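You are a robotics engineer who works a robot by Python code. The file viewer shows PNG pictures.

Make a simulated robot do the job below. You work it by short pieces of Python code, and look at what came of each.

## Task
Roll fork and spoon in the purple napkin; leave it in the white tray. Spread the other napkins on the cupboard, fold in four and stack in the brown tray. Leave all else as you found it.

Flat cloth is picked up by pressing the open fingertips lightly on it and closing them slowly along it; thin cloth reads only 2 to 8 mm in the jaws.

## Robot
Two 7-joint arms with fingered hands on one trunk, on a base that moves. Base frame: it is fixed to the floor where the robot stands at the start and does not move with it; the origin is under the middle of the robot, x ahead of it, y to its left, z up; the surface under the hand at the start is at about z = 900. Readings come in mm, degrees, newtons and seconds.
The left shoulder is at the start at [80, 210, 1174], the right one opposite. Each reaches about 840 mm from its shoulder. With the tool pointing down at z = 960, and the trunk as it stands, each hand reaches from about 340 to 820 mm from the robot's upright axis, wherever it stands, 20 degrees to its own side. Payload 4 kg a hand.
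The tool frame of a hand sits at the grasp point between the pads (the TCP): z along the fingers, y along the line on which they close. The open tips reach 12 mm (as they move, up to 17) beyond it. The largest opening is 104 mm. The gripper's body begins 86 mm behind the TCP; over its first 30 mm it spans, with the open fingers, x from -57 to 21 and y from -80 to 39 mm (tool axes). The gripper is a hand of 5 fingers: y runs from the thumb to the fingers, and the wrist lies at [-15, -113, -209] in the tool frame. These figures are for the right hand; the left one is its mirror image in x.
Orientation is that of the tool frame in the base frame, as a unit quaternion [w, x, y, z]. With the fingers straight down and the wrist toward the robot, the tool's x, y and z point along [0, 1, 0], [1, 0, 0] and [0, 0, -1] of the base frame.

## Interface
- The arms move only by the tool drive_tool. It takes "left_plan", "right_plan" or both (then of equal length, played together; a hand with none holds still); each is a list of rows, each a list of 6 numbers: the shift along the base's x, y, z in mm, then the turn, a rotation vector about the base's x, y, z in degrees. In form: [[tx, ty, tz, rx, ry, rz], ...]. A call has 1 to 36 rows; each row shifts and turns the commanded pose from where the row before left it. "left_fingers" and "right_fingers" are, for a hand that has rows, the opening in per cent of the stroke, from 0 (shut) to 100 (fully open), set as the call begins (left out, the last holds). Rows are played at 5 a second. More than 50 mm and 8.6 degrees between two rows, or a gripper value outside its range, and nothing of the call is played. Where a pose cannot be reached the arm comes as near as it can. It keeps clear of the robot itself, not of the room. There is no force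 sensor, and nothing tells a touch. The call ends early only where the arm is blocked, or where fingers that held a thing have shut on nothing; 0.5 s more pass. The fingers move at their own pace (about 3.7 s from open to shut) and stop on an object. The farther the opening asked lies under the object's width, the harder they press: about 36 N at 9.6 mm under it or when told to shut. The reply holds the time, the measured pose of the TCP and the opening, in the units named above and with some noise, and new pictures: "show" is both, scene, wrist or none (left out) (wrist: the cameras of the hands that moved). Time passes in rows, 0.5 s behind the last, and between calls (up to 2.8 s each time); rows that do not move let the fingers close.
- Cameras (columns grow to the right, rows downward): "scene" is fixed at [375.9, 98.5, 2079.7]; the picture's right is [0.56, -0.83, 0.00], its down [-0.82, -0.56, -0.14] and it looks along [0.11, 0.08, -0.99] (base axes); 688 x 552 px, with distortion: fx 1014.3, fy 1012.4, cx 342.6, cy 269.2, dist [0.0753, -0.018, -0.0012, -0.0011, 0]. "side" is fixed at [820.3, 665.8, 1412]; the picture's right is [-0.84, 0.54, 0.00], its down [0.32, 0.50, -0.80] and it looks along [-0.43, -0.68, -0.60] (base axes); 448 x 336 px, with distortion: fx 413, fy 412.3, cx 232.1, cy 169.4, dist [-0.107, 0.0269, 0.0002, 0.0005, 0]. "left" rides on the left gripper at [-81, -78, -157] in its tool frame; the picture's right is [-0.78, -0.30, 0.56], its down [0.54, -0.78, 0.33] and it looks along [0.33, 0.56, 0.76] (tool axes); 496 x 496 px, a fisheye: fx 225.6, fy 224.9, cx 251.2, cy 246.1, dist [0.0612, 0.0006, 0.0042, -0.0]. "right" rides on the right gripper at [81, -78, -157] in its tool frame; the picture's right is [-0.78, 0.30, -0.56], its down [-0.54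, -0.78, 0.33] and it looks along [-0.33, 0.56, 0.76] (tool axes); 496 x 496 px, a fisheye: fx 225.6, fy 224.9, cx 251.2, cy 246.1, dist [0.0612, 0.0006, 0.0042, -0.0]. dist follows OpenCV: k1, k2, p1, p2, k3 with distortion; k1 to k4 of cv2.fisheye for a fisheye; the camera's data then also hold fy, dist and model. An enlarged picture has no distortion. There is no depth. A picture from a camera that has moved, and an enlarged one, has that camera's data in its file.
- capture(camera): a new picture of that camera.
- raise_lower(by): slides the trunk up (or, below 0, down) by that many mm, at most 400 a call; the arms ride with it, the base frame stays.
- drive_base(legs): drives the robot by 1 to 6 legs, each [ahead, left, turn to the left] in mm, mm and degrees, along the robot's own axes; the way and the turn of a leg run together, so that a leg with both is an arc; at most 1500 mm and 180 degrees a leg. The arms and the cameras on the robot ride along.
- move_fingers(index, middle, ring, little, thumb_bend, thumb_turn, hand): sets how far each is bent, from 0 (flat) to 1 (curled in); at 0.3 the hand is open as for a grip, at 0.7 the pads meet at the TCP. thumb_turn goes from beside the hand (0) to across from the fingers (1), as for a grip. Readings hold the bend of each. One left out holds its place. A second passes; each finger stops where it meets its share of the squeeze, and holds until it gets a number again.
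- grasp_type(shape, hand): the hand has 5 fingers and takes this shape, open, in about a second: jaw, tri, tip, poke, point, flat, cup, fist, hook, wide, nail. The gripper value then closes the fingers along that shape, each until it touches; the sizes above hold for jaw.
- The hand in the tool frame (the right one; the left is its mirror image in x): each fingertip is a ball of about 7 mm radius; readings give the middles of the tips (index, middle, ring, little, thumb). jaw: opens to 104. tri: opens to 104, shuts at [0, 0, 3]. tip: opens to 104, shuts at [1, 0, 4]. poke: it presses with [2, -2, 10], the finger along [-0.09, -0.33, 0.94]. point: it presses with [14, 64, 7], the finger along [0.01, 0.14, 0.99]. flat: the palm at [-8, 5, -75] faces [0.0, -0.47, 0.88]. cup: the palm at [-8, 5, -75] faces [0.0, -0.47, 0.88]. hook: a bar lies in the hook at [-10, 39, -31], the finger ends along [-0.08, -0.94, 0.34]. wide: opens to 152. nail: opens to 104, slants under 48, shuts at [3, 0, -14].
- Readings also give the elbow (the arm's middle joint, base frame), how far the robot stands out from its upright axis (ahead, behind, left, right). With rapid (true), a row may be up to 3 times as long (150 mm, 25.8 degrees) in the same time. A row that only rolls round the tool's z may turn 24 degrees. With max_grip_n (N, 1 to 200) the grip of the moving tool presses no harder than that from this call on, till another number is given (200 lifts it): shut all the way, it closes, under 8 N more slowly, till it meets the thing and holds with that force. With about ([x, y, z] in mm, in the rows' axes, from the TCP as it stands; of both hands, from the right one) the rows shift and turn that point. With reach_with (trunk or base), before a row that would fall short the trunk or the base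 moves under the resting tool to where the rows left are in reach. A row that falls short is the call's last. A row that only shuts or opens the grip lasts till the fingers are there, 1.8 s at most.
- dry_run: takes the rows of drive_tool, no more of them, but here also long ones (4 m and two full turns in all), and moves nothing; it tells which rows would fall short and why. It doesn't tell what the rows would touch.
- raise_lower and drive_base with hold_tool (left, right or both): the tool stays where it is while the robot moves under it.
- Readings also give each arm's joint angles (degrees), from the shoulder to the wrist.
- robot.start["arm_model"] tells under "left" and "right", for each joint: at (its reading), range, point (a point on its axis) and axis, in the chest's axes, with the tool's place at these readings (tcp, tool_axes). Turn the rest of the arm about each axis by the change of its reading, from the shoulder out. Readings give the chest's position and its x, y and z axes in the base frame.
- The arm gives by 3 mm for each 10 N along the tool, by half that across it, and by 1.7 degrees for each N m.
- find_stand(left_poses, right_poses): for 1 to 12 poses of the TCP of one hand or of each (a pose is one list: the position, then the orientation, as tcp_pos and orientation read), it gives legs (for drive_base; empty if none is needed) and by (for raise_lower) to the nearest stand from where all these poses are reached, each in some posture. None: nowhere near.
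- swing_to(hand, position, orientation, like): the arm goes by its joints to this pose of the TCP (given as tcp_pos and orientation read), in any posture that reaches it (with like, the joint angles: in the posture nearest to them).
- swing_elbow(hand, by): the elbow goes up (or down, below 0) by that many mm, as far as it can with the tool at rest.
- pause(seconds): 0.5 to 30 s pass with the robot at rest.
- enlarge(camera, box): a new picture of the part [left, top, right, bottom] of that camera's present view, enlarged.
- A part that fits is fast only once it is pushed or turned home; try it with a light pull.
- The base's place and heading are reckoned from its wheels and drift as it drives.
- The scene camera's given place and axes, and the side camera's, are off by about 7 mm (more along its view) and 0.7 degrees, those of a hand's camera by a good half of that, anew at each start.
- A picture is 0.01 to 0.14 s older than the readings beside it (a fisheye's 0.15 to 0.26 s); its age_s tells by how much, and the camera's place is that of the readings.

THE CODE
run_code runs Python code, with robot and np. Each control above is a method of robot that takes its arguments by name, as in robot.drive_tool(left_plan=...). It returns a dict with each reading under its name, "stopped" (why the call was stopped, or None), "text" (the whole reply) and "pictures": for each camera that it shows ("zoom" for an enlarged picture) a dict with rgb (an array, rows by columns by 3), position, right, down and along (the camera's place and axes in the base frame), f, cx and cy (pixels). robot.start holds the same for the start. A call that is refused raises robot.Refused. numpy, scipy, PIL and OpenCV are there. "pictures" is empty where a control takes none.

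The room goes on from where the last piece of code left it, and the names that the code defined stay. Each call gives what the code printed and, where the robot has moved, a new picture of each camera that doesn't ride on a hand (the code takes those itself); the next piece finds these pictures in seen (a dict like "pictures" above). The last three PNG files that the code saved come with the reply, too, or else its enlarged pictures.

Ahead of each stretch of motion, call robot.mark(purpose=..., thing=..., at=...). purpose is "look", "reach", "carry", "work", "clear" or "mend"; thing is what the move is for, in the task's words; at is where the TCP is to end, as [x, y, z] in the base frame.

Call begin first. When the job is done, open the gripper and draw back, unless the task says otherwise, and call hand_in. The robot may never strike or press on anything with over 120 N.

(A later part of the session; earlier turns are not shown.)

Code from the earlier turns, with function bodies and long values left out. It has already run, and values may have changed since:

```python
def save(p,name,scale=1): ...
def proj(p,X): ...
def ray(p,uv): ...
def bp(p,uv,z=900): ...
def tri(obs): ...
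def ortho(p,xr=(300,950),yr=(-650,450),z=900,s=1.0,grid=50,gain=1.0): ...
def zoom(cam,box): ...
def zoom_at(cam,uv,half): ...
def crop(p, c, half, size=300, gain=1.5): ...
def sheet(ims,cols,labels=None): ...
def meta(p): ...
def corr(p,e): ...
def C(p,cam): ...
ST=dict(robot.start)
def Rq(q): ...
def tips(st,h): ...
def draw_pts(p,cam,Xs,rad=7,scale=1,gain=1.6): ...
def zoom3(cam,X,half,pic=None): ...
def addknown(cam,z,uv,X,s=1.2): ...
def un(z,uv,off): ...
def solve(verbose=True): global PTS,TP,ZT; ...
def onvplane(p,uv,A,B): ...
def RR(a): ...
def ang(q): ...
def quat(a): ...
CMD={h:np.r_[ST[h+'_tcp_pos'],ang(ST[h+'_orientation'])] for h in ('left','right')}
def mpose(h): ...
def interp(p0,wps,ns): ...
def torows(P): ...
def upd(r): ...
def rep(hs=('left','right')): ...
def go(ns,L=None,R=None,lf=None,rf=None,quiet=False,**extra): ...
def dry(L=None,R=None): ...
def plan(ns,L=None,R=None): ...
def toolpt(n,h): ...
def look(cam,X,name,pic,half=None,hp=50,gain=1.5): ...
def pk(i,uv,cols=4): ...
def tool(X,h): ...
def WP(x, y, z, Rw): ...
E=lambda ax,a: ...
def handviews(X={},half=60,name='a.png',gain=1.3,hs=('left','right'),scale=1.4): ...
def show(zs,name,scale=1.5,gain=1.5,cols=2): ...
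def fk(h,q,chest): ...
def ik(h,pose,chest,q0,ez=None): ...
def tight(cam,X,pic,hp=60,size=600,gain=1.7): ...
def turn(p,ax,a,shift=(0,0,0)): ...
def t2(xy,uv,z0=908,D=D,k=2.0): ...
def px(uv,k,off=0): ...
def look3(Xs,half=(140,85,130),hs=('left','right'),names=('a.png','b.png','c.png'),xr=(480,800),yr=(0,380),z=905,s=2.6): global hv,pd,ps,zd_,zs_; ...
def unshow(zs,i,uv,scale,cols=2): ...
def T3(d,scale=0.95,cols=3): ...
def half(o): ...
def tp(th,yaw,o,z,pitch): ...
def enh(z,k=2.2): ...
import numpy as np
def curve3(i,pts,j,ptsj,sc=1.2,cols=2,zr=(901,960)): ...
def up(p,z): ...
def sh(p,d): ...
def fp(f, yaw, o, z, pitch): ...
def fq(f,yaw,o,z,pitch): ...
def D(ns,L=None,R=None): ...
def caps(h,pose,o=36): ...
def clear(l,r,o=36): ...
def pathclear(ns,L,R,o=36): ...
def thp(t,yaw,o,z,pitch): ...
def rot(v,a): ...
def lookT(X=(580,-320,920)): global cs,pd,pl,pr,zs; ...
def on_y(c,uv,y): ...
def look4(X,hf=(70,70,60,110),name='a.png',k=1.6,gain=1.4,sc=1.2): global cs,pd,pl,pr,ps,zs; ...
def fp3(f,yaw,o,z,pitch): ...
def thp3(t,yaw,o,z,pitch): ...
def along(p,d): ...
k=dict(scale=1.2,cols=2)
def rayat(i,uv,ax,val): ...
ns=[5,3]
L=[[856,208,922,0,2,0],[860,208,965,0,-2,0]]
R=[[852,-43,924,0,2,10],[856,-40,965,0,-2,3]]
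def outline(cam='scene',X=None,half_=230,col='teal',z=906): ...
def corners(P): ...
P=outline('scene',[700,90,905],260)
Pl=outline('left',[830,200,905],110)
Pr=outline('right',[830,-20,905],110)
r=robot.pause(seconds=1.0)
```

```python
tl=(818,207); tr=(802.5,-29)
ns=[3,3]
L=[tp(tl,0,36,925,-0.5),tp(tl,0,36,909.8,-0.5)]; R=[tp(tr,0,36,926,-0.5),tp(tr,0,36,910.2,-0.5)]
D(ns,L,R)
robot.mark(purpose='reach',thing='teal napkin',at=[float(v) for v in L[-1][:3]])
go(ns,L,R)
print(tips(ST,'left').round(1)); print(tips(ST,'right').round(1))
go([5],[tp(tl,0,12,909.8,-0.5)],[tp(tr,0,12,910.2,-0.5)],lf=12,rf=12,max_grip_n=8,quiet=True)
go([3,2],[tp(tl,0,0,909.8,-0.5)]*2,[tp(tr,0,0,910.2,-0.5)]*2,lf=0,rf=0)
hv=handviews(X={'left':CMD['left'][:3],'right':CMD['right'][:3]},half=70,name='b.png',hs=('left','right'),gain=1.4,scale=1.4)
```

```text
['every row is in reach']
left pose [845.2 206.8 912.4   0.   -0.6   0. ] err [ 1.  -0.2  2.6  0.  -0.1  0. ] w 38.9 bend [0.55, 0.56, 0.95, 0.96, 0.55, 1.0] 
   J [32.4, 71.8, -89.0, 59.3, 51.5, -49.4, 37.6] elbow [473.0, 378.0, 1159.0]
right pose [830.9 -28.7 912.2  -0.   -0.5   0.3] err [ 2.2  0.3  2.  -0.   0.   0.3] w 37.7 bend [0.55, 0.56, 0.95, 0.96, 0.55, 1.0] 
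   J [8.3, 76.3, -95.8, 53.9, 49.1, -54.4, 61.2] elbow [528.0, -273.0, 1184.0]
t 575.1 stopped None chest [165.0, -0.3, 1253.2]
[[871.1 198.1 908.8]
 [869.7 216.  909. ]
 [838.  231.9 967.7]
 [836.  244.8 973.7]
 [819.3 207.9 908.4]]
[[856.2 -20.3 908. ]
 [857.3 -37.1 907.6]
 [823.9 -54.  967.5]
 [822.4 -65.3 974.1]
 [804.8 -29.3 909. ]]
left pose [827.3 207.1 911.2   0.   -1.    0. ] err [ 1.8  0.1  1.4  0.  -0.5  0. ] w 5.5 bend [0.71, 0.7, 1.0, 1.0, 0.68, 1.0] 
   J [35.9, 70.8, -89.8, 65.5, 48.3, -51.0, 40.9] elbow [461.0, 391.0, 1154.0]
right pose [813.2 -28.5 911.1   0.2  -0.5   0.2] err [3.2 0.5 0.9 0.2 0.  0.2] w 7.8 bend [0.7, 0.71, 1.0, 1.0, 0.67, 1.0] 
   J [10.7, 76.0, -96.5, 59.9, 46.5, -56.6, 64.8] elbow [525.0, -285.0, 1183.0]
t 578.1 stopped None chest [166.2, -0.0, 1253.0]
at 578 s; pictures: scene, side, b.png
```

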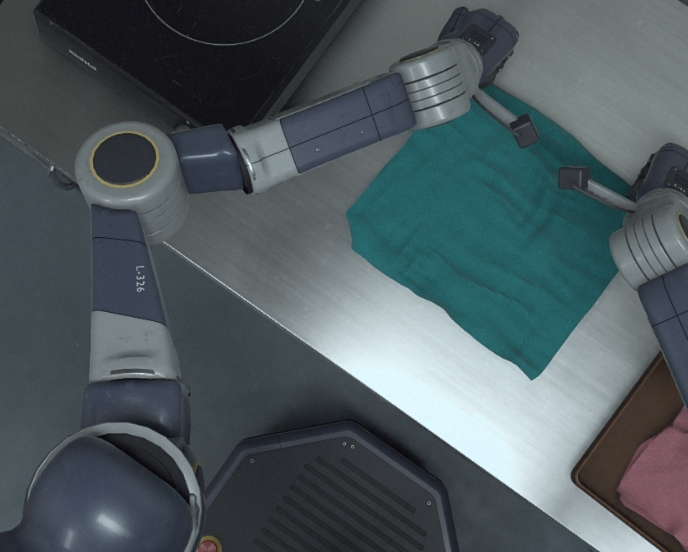

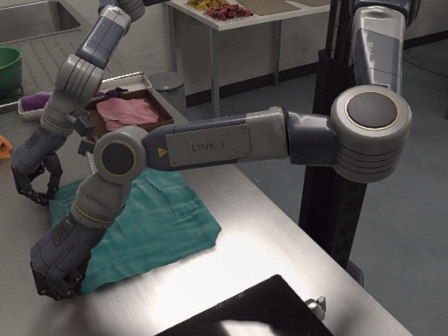

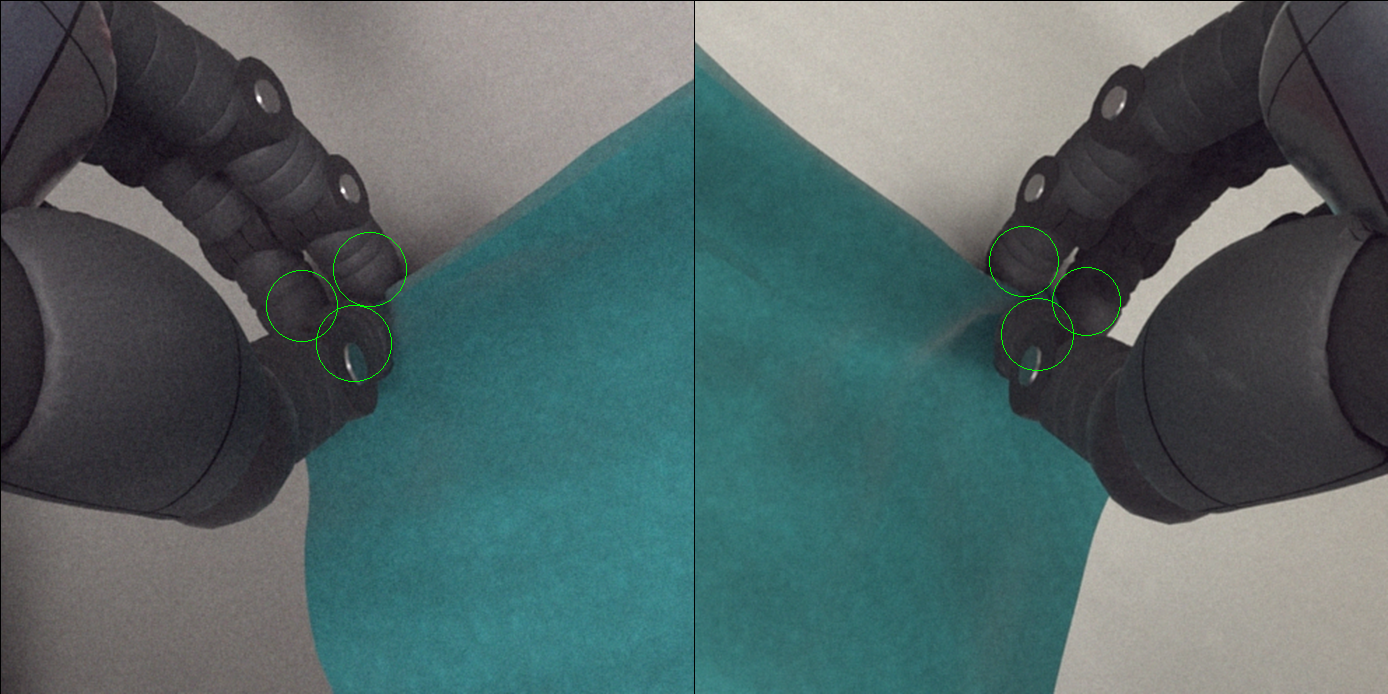

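```python
ns=[3,3,3]
L=[[812,208,945,0,-4,0],[772,211,982,0,-10,0],[715,214,996,0,-18,0]]
R=[[797,-28,945,0,-4,0],[762,-26,982,0,-10,0],[708,-24,996,0,-18,0]]
D(ns,L,R)
robot.mark(purpose='work',thing='teal napkin',at=[589,220,928])
go(ns,L,R)
look4([715,95,985],(130,130,110,0),sc=1.2)
```

```text
['every row is in reach']
left pose [715.9 213.6 994.9   0.3 -18.   -0.1] err [ 0.9 -0.4 -1.1  0.3  0.  -0.1] w 5.2 bend [0.71, 0.7, 1.0, 1.0, 0.68, 1.0] 
   J [62.3, 67.6, -96.0, 109.9, 20.8, -58.7, 61.5] elbow [356.0, 464.0, 1141.0]
right pose [710.  -23.8 995.1   0.1 -17.9   0.2] err [ 2.   0.2 -0.9  0.1  0.1  0.2] w 7.8 bend [0.7, 0.71, 1.0, 1.0, 0.67, 1.0] 
   J [21.1, 79.9, -101.7, 101.0, 21.6, -77.8, 93.1] elbow [511.0, -335.9, 1205.0]
t 580.4 stopped None chest [166.3, 0.2, 1253.2]
at 580 s; pictures: scene, side, a.png
```

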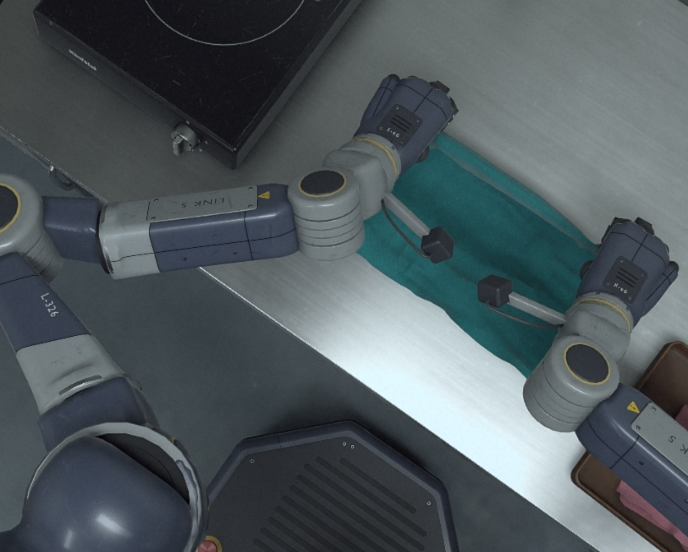

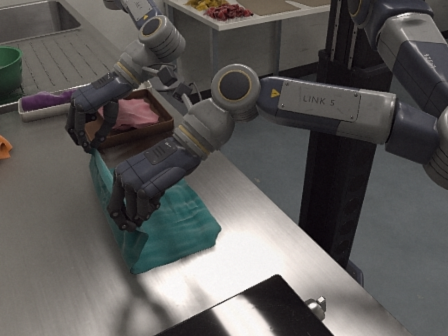

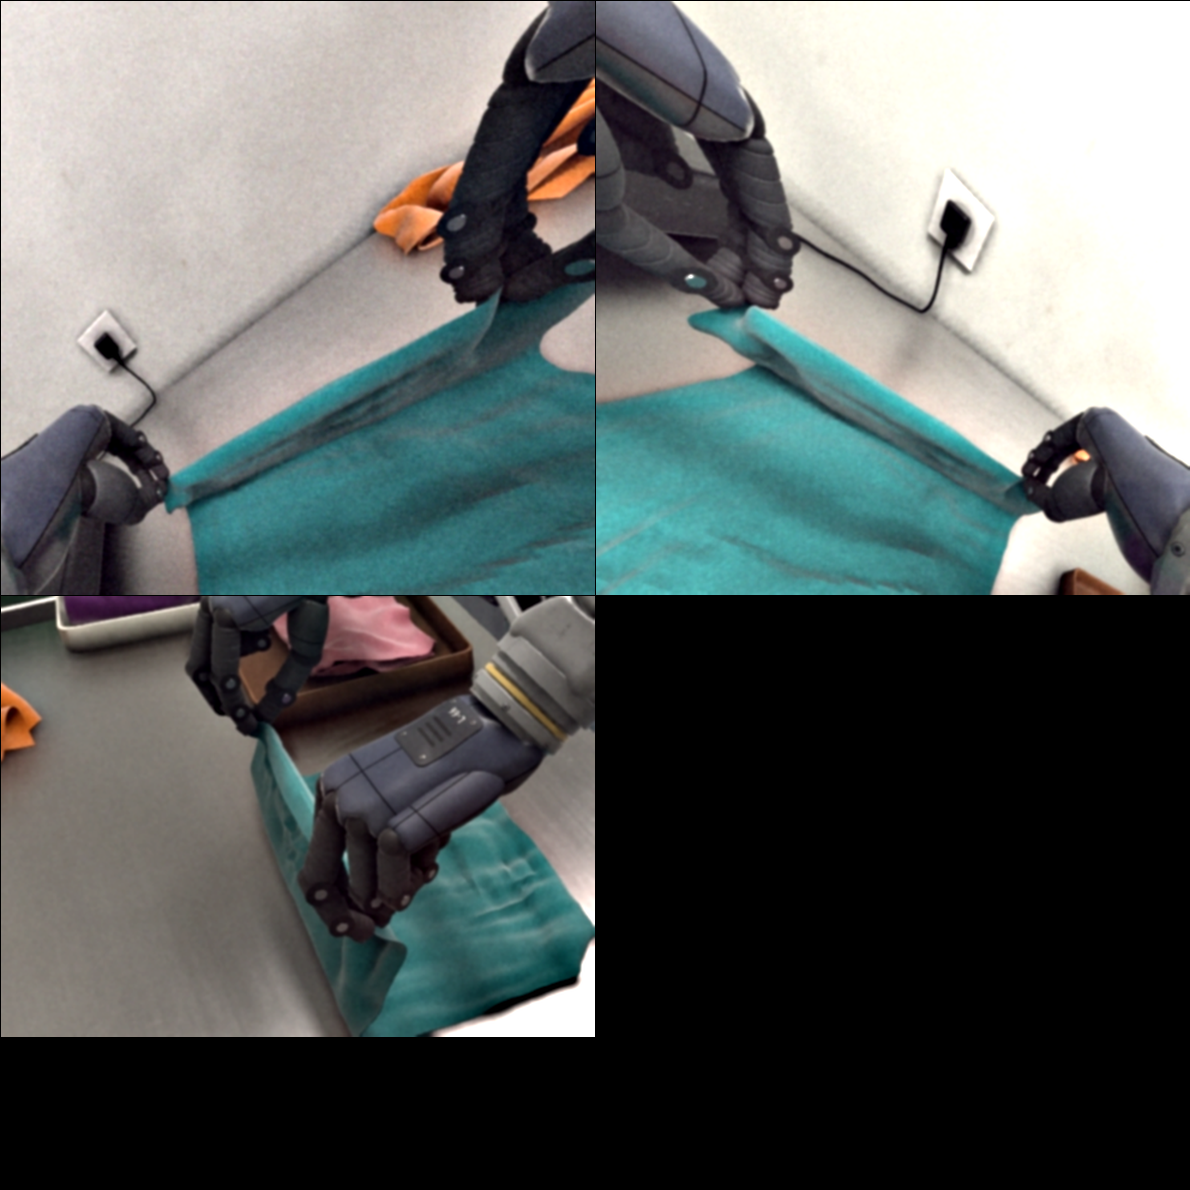

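```python
pd=robot.capture(camera='side')['pictures']['side']; pl=robot.capture(camera='left')['pictures']['left']; pr=robot.capture(camera='right')['pictures']['right']; ps=robot.capture(camera='scene')['pictures']['scene']
XL=[720,214,980]; XR=[712,-24,980]
zs=[zoom3('left',XR,45,pl),zoom3('right',XL,45,pr),zoom3('side',XL,45,pd),zoom3('side',XR,40,pd),zoom3('scene',[730,95,980],110,ps),zoom3('side',[725,95,970],70,pd)]
cs=[C(z,c) for z,c in zip(zs,('left','right','side','side','scene','side'))]
show([enh(z,1.6) for z in zs],'a.png',0.95,1.4,3)
```

```text
at 580 s; pictures: a.png
```

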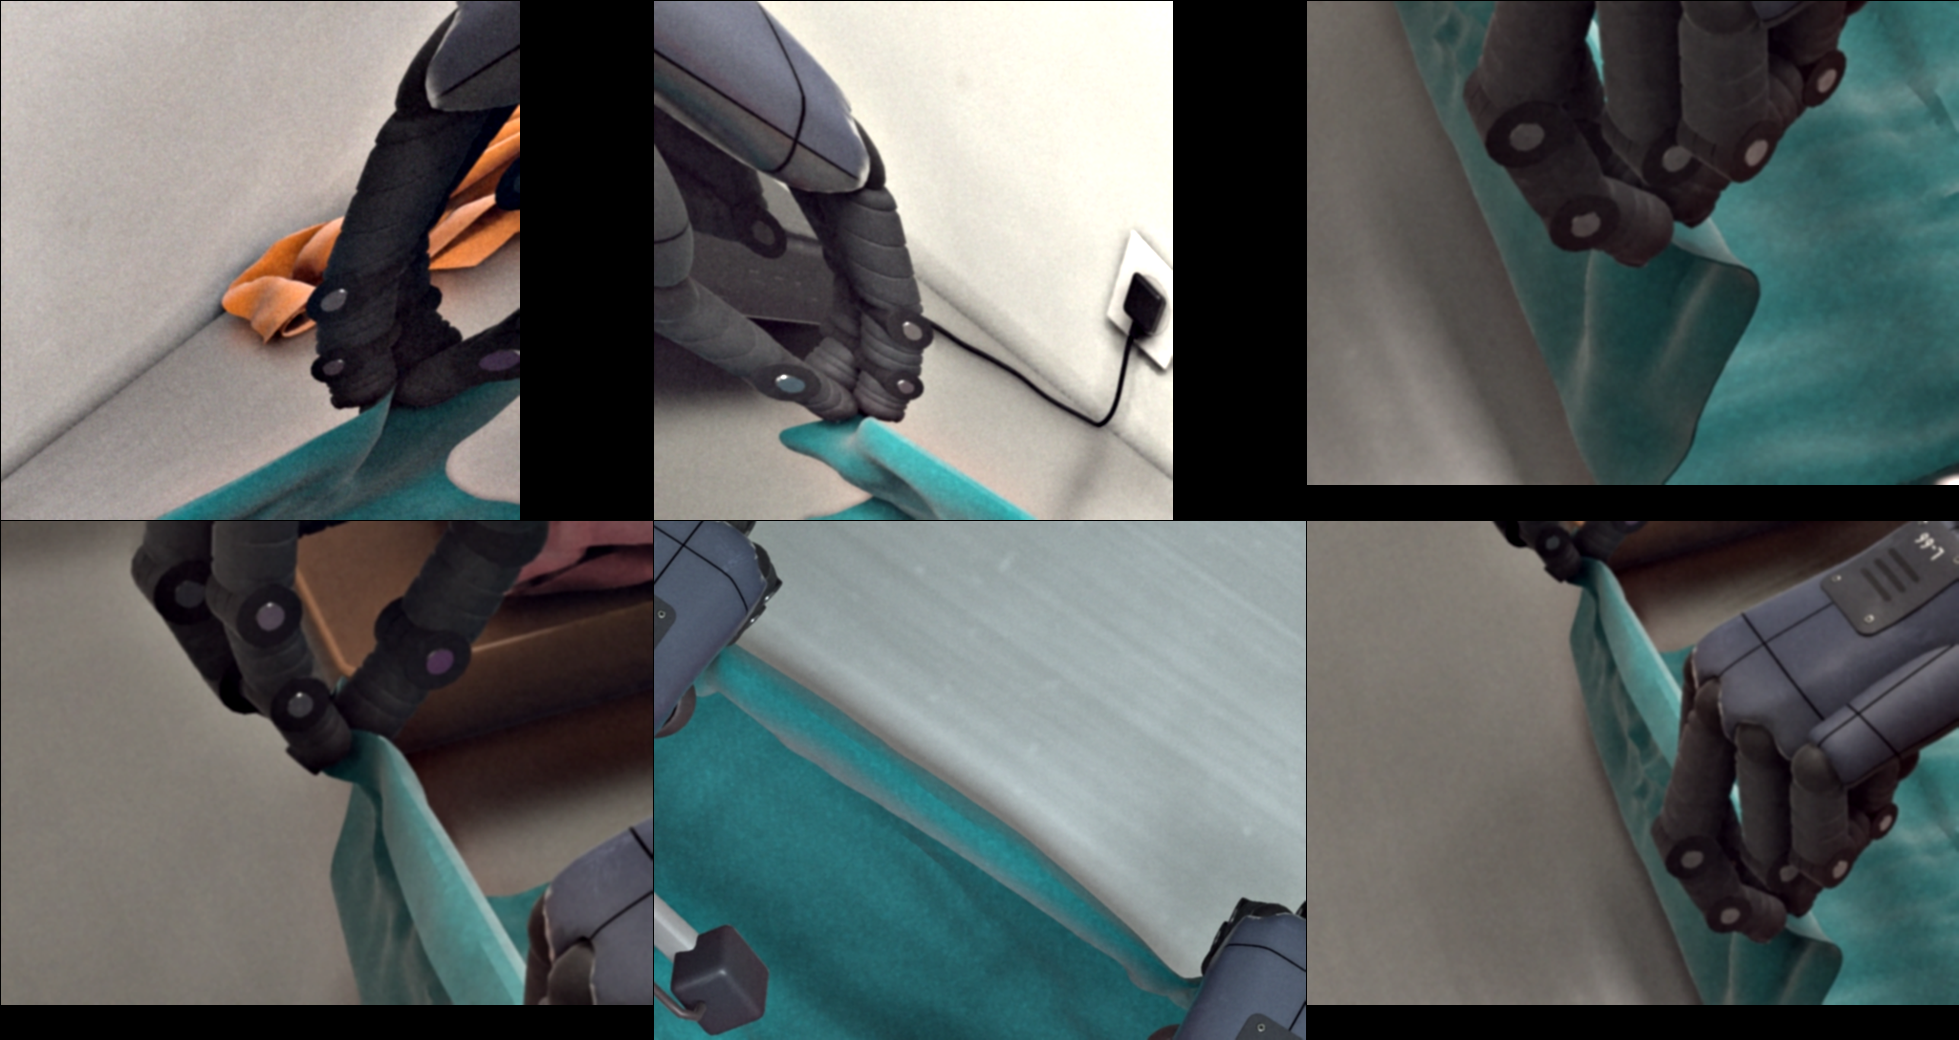

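```python
ns=[3,3,2]
L=[[655,217,982,0,-24,0],[606,220,948,0,-29,0],[589,221,929,0,-30,0]]
R=[[650,-23,982,0,-24,0],[601,-21,948,0,-29,0],[584,-20,929,0,-30,0]]
D(ns,L,R)
go(ns,L,R)
look3([600,95,915],half=(170,90,150),xr=(500,760),yr=(-80,280),z=912)
```

```text
['every row is in reach']
left pose [592.9 221.3 932.1   0.2 -29.7   0.1] err [3.9 0.3 3.1 0.2 0.3 0.1] w 0.0 bend [0.7, 0.71, 0.97, 0.98, 0.7, 1.0] 
   J [98.1, 55.6, -137.1, 124.3, -33.0, -47.0, 82.4] elbow [195.0, 461.0, 1097.0]
right pose [589.  -19.8 931.7  -0.  -29.7  -0.2] err [ 5.   0.2  2.7 -0.   0.3 -0.2] w 7.8 bend [0.7, 0.71, 1.0, 1.0, 0.67, 1.0] 
   J [14.6, 65.4, -124.1, 112.6, -8.1, -101.7, 115.6] elbow [506.0, -297.0, 1139.0]
t 582.3 stopped stopped in row 8 (left hand): the held thing left the tool; the commanded pose is now the measured one chest [165.0, 0.2, 1253.9]
clock: 582.3
left_tcp_pos: [592.9, 221.3, 932.1]
left_orientation: [0.18, 0.682, 0.685, 0.182]
left_gripper_width: 0.0
left_shape: tri
left_bend: [0.7, 0.71, 0.97, 0.98, 0.7, 1.0]
left_fingertips: [[-8.8, 3.7, 4.3], [9.5, 2.9, 4.3], [24.1, -7.6, -58.6], [36.3, -7.9, -64.5], [-0.7, -5.6, 2.7]]
left_joint angles: [98.1, 55.6, -137.1, 124.3, -33.0, -47.0, 82.4]
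left_elbow: [195.0, 461.0, 1097.0]
right_tcp_pos: [589.0, -19.8, 931.7]
right_orientation: [0.182, 0.684, 0.683, 0.18]
right_gripper_width: 7.8
right_shape: tri
right_bend: [0.7, 0.71, 1.0, 1.0, 0.67, 1.0]
right_fingertips: [[7.7, 6.7, 2.3], [-8.7, 6.3, 2.0], [-25.0, -4.2, -65.6], [-36.9, -4.8, -70.2], [-0.4, -6.3, 1.4]]
right_joint angles: [14.6, 65.4, -124.1, 112.6, -8.1, -101.7, 115.6]
right_elbow: [506.0, -297.0, 1139.0]
left joints allow a turn about the tool's z of: [110.0, -120.0]
right joints allow a turn about the tool's z of: [50.0, -90.0]
trunk travel left (down, up): [-629.0, 211.0]
robot x, y, heading: [165.1, -0.8, -0.1]
stands out: [460.0, 270.0, 540.0, 360.0]
chest position: [165.0, 0.2, 1253.9]
chest axes: [[1.0, -0.0024, -0.0017], [0.0024, 1.0, -0.0007], [0.0017, 0.0006, 1.0]]
stopped in row 8 (left hand): the held thing left the tool; the commanded pose is now the measured one
Traceback (most recent call last):
  File "code245", line 5, in <module>
    go(ns,L,R)
    ~~^^^^^^^^
  File "code10", line 43, in go
    raise RuntimeError('stopped')
RuntimeError: stopped
at 582 s; pictures: scene, side
```

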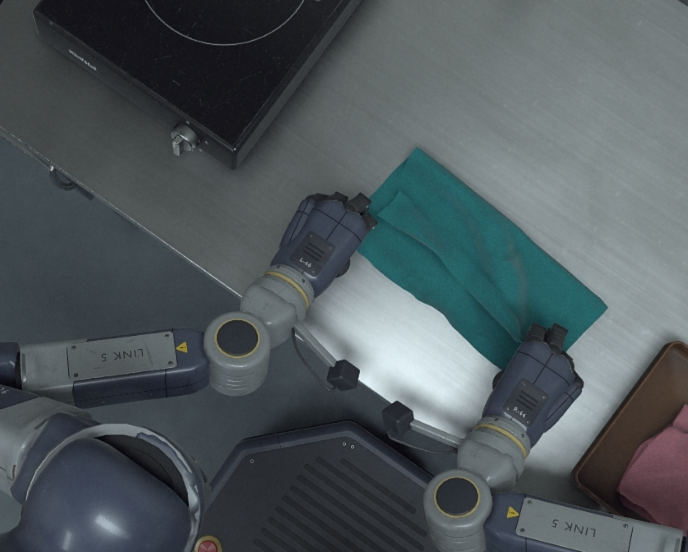

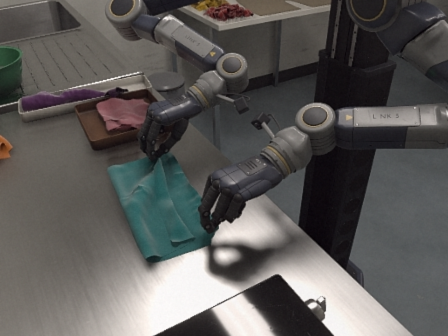

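```python
look3([620,95,915],half=(170,90,150),xr=(500,780),yr=(-80,280),z=912)
look4([630,200,915],(70,60,45,70),name='b.png',sc=1.2)
```

```text
at 582 s; pictures: a.png, c.png, b.png
```

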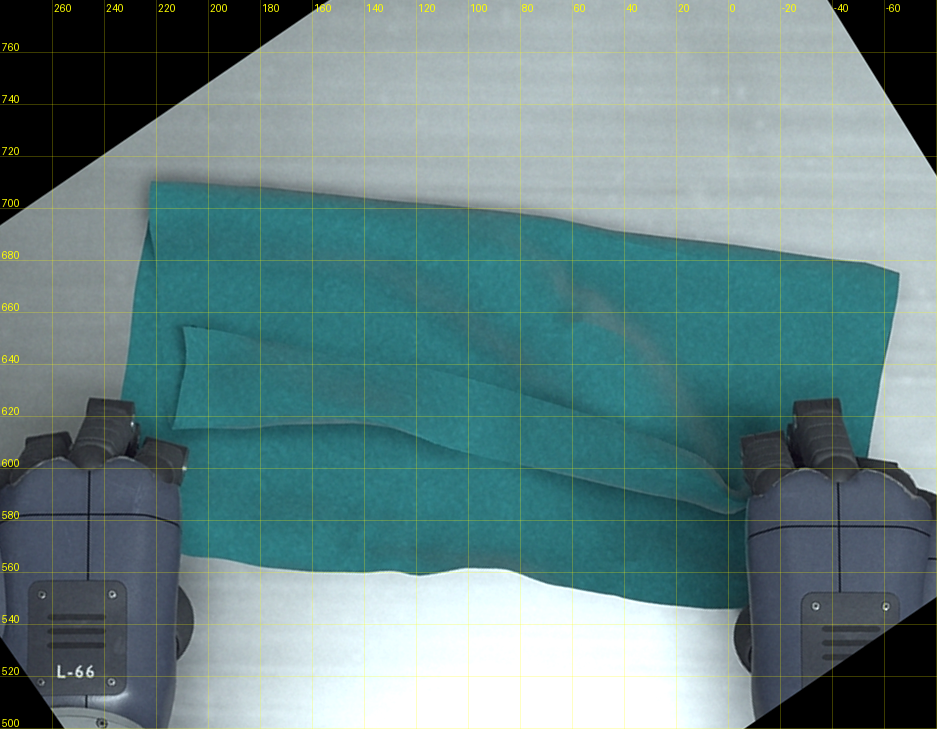

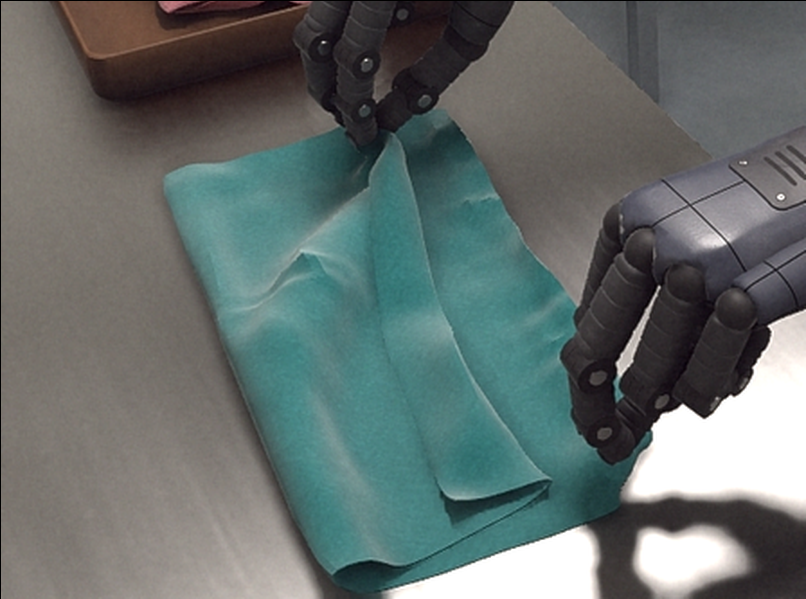

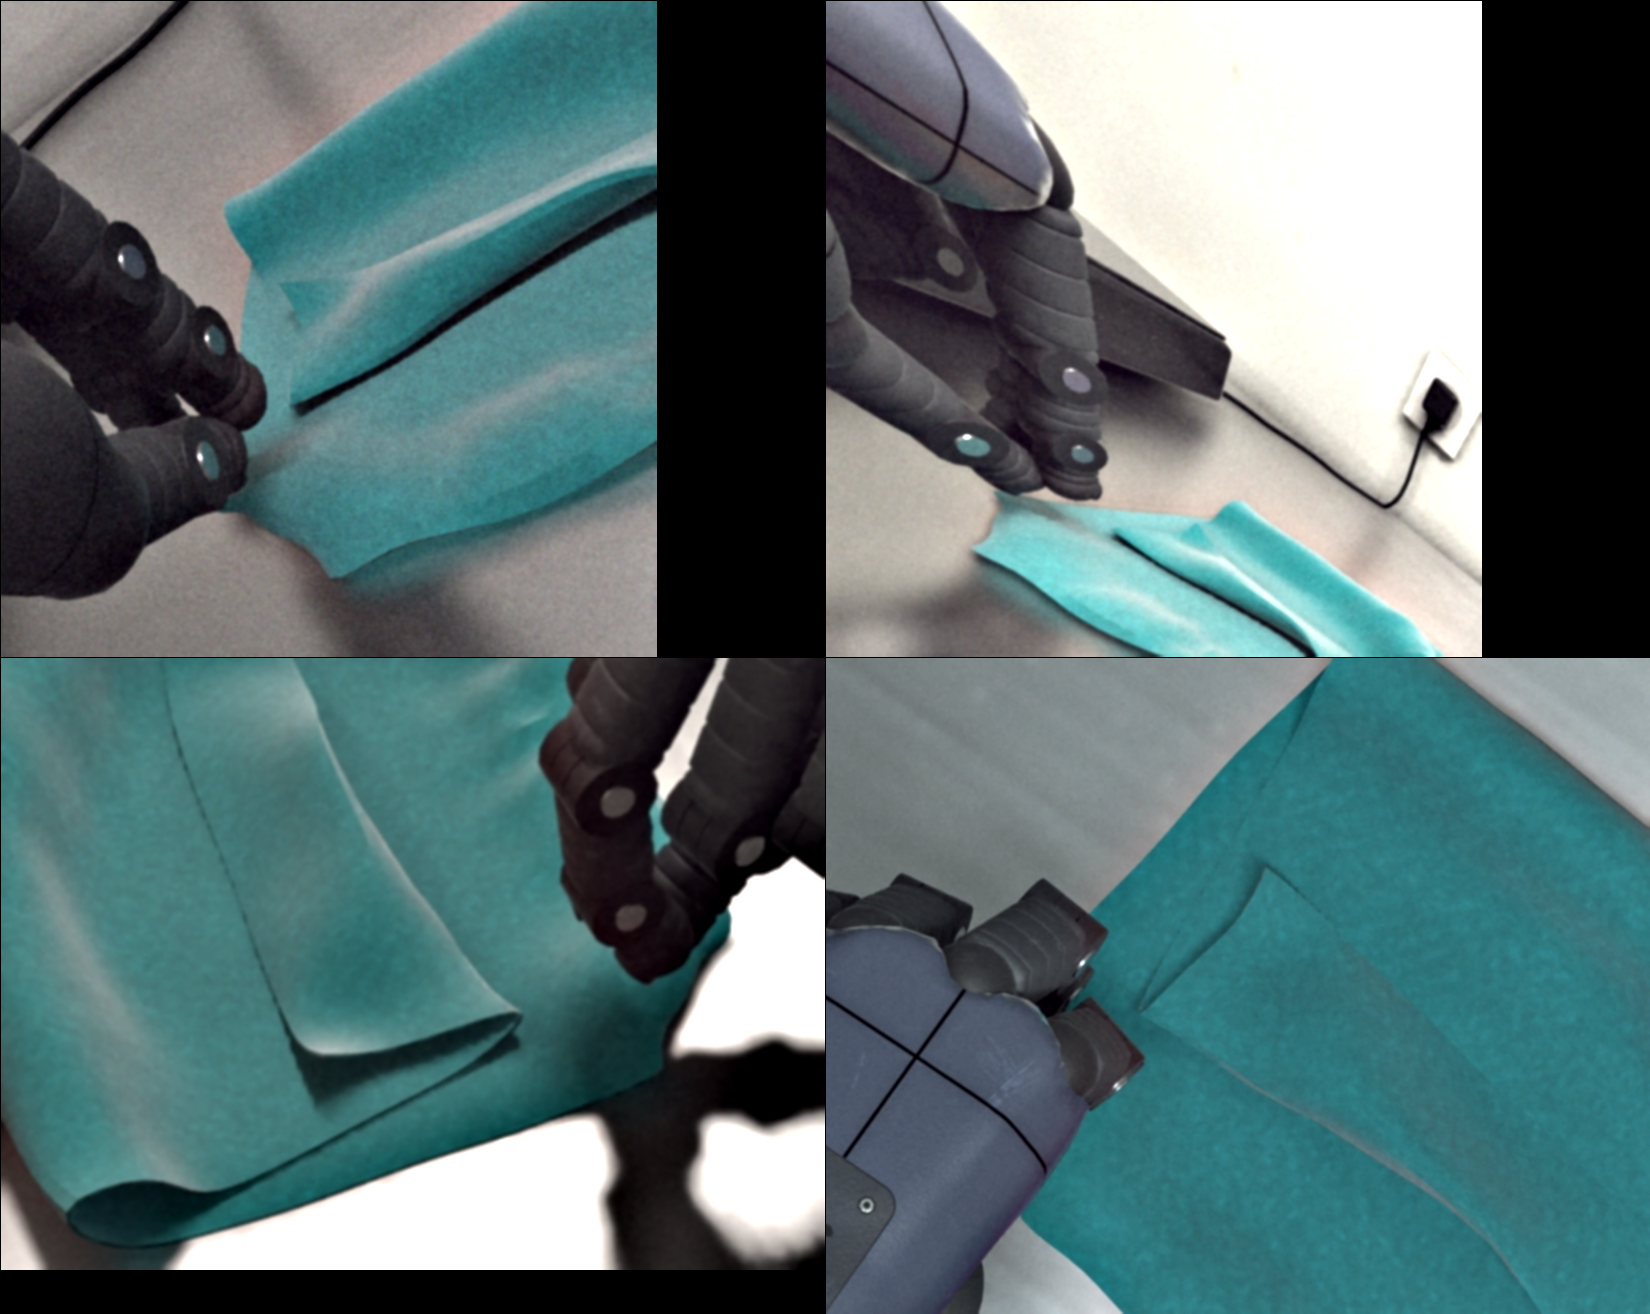

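```python
print('corner',T3({0:(281,284),1:(1203,524),3:(1266,866)},**k))
print('corner2',T3({0:(281,284),2:(286,1015),3:(1266,866)},**k))
print('foldend',T3({0:(293,405),1:(1114,535),2:(521,1017),3:(1140,1010)},**k))
print('dogear',T3({0:(335,577),1:(974,549)},**k))
for u in [(270,975),(255,935),(235,885),(212,830),(190,775),(172,720)]:
    print([rayat(2,u,2,z) for z in (912,916,920)])
for u in [(1285,880),(1305,898),(1335,925),(1400,990),(1470,1060)]:
    print('sc',rayat(3,u,2,916))
```

```text
corner (array([655.3, 208.3, 913.4]), [0.3, 1.8, 1.6])
corner2 (array([654.9, 206.6, 917. ]), [3.4, 5.6, 3.0])
foldend (array([617. , 213.7, 905.5]), [1.2, 1.5, 0.7, 1.0])
dogear (array([569.8, 211. , 903.3]), [0.4, 0.4])
[array([654., 185., 912.]), array([655., 188., 916.]), array([656., 192., 920.])]
[array([651., 173., 912.]), array([653., 177., 916.]), array([654., 181., 920.])]
[array([649., 159., 912.]), array([650., 163., 916.]), array([652., 167., 920.])]
[array([646., 142., 912.]), array([648., 147., 916.]), array([649., 151., 920.])]
[array([643., 125., 912.]), array([645., 130., 916.]), array([646., 134., 920.])]
[array([640., 108., 912.]), array([641., 113., 916.]), array([643., 117., 920.])]
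sc [654. 205. 916.]
sc [653. 199. 916.]
sc [652. 191. 916.]
sc [648. 173. 916.]
sc [644. 153. 916.]
at 582 s; pictures: none, as the robot has not moved
```

```python
ns=[4,3,2]
a=fp3((669,197),0,30,912.8,7)
print(a)
L=[[622,205,950,0,-8,0],up(a,936),a]
print(pathclear(ns,L,None,30)); D(ns,L)
b=thp3((623,197),0,0,914.5,5); print(b, clear(b,CMD['right'],0))
print(clear([585,215,935,0,-25,0],CMD['right'],0))
```

```text
[646.6205959424086, 197.0, 920.0816395150448, 0.0, 7.0, 0.0]
(np.float64(23.5), 1)
['every row is in reach']
[630.846229929503, 197.0, 918.1299691311871, 0.0, 5.0, 0.0] (np.float64(97.3), 14, 14)
(np.float64(20.4), 14, 14)
at 582 s; pictures: scene, side
```

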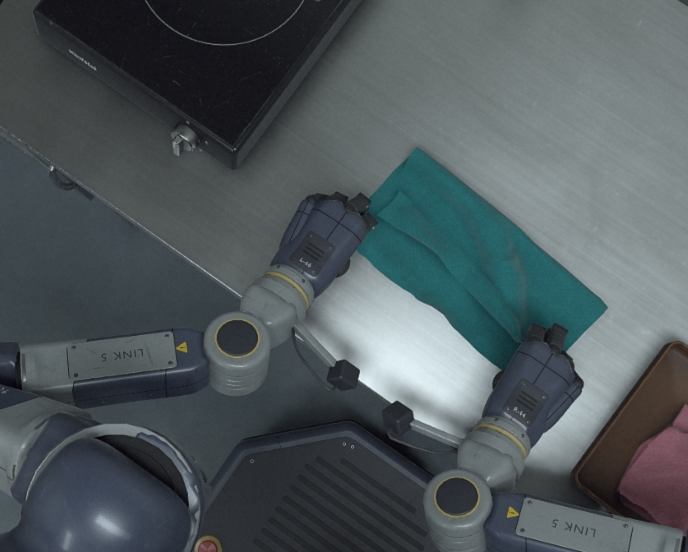

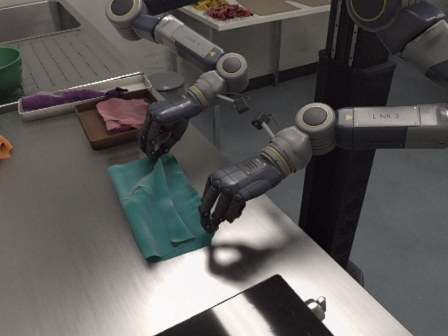

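```python
a=fp3((666,197),0,30,913.2,7)
L=[[622,205,950,0,-8,0],up(a,936),a]
robot.mark(purpose='mend',thing='teal napkin',at=a[:3])
go(ns,L,lf=30)
print(tips(ST,'left').round(1))
look4([645,197,912],(45,35,30,0),sc=1.1)
```

```text
left pose [643.9 196.7 920.2   0.1   7.   -0.2] err [ 0.3 -0.3 -0.3  0.1 -0.  -0.2] w 31.4 bend [0.58, 0.58, 0.95, 0.96, 0.58, 1.0] 
   J [56.9, 70.8, -100.6, 105.9, 43.5, -67.8, 57.8] elbow [383.0, 458.0, 1159.0]
t 584.6 stopped None chest [166.1, 0.2, 1254.0]
[[666.5 187.2 913.7]
 [666.6 206.3 913.9]
 [643.7 222.5 976.5]
 [643.7 233.2 982.6]
 [619.6 196.8 920.3]]
at 585 s; pictures: scene, side, a.png
```

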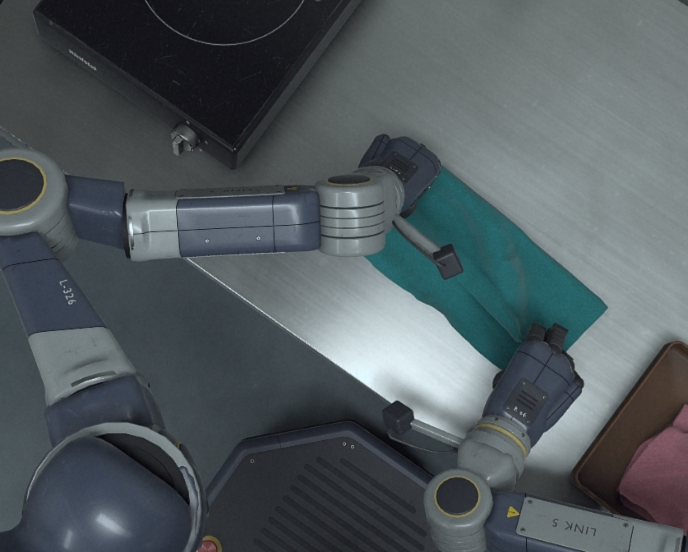

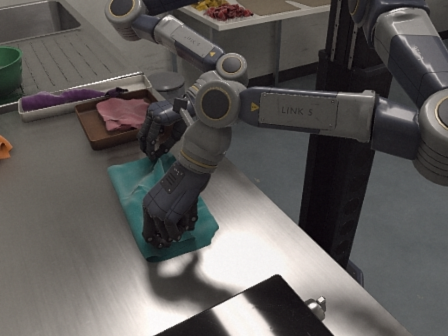

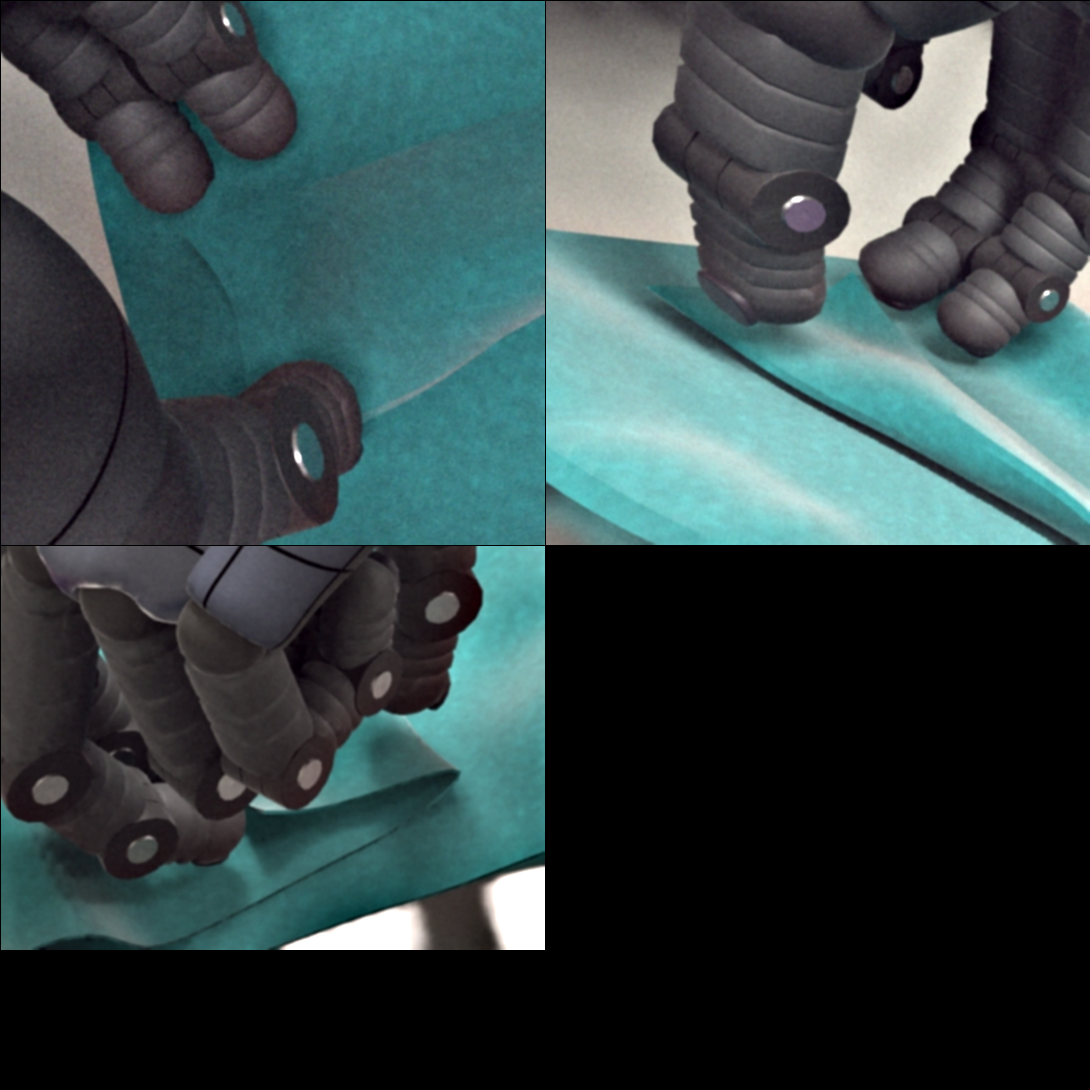

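```python
a1=fp3((665,198),0,30,910.6,7); a2=fp3((651,198),0,30,910.6,7)
go([1,3],[a1,a2],quiet=True)
print(tips(ST,'left').round(1))
look4([640,197,912],(45,35,30,0),sc=1.1)
```

```text
[[651.3 188.4 911.5]
 [651.4 207.5 911.7]
 [628.6 223.6 974.3]
 [628.6 234.3 980.4]
 [604.4 198.  918.2]]
at 586 s; pictures: scene, side, a.png
```

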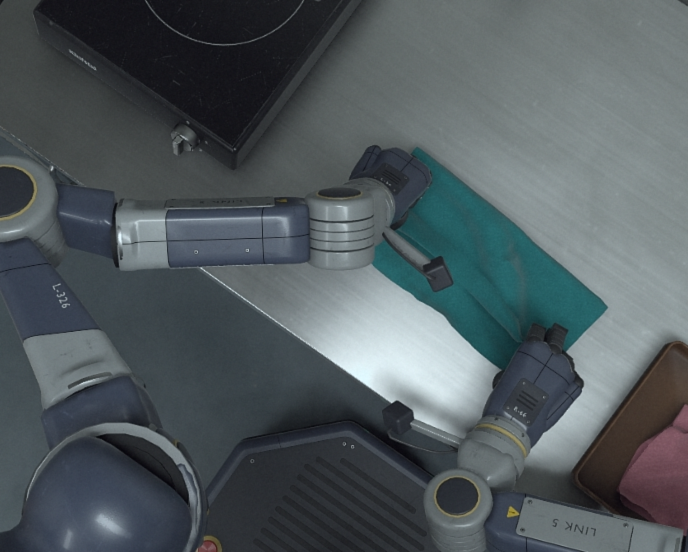

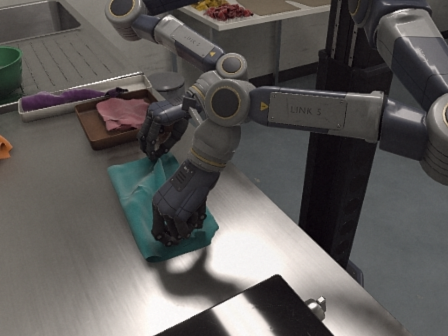

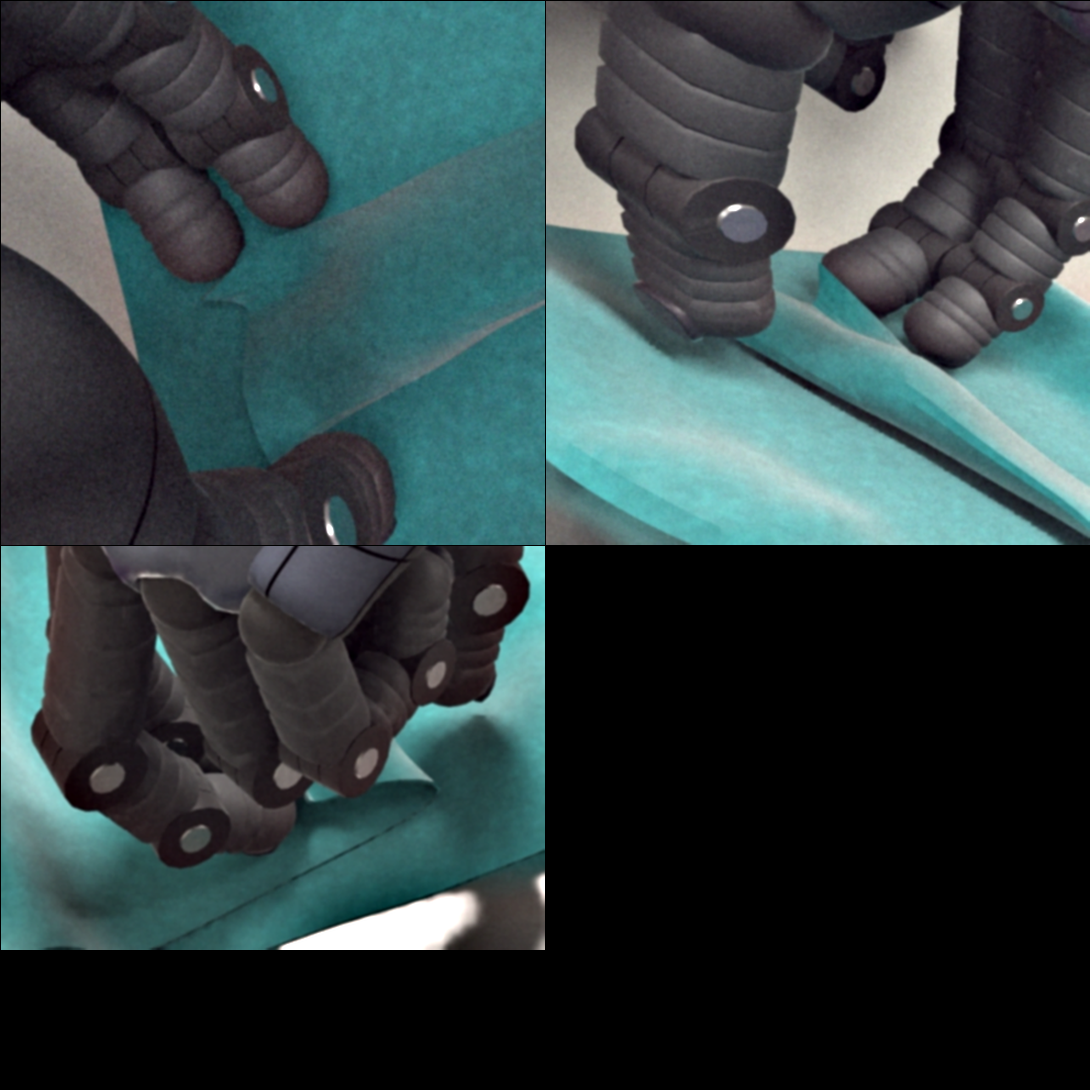

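```python
b1=fp3((641,199),0,12,910.8,7); b2=fp3((635,199),0,0,913.5,6)
go([4],[b1],lf=12,max_grip_n=8,quiet=True)
go([3,2],[b2,b2],lf=0)
print(tips(ST,'left').round(1))
look4([628,197,915],(45,35,30,0),sc=1.1)
```

```text
left pose [628.4 199.  919.    0.1   6.1  -0.2] err [ 0.4  0.   0.2  0.1  0.1 -0.2] w 5.2 bend [0.7, 0.71, 1.0, 1.0, 0.67, 1.0] 
   J [60.0, 69.8, -102.4, 109.6, 40.5, -68.0, 59.1] elbow [369.0, 464.0, 1155.0]
t 588.9 stopped None chest [165.9, 0.3, 1254.0]
[[633.4 190.5 915.3]
 [633.8 208.5 916.5]
 [630.5 225.2 984.5]
 [629.3 236.1 989. ]
 [621.4 199.6 918.5]]
at 589 s; pictures: scene, side, a.png
```

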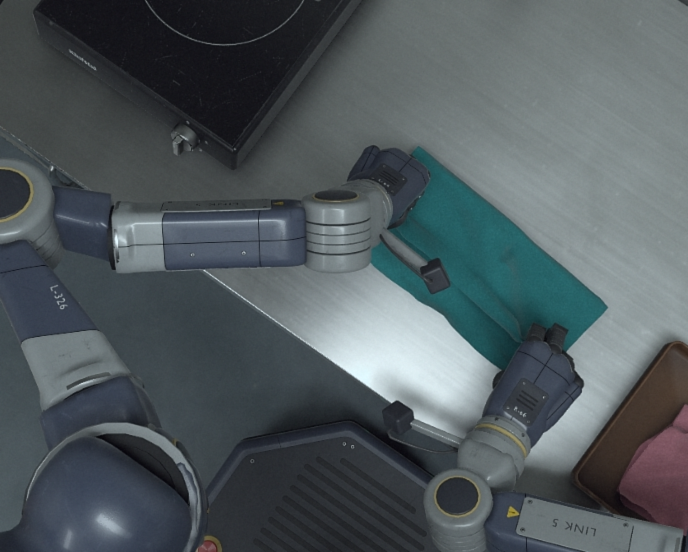

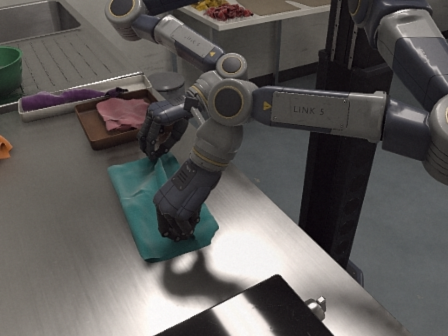

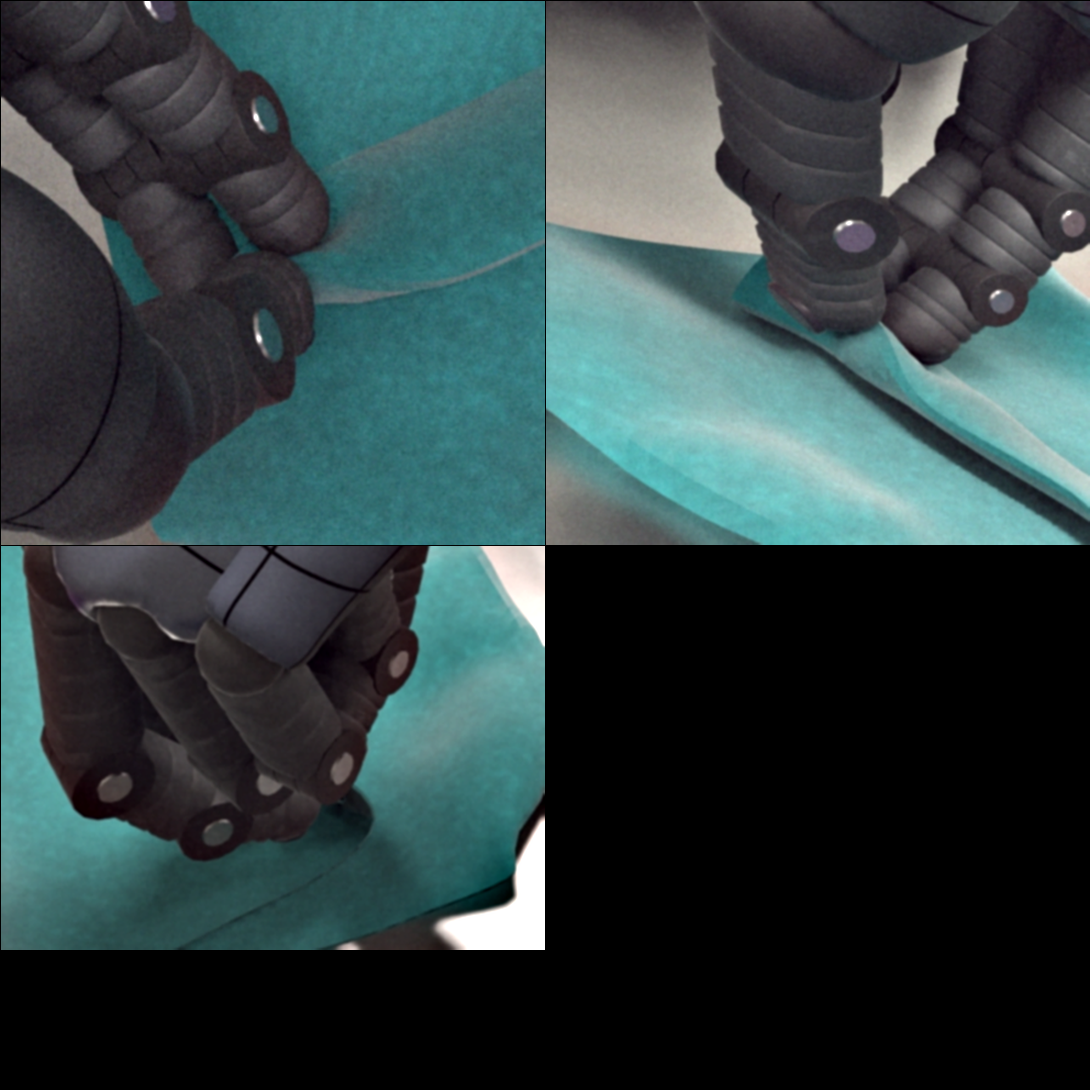

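```python
ns=[3,3,3]
L=[[620,205,940,0,-3,0],[598,219,940,0,-15,0],[583,227,927,0,-25,0]]
print(pathclear(ns,L,None,0)); D(ns,L)
robot.mark(purpose='mend',thing='teal napkin',at=L[-1][:3])
go(ns,L)
look3([610,95,915],half=(170,90,150),xr=(500,780),yr=(-80,280),z=908)
```

```text
(np.float64(30.7), 9)
['every row is in reach']
left pose [583.4 226.3 927.1  -0.1 -24.7  -0.1] err [ 0.4 -0.7  0.1 -0.1  0.3 -0.1] w 4.8 bend [0.7, 0.71, 1.0, 1.0, 0.67, 1.0] 
   J [97.0, 58.3, -135.0, 125.7, -23.7, -47.6, 78.1] elbow [198.0, 468.0, 1110.0]
t 591.2 stopped None chest [165.3, 0.4, 1255.0]
at 591 s; pictures: scene, side, a.png, b.png, c.png
```

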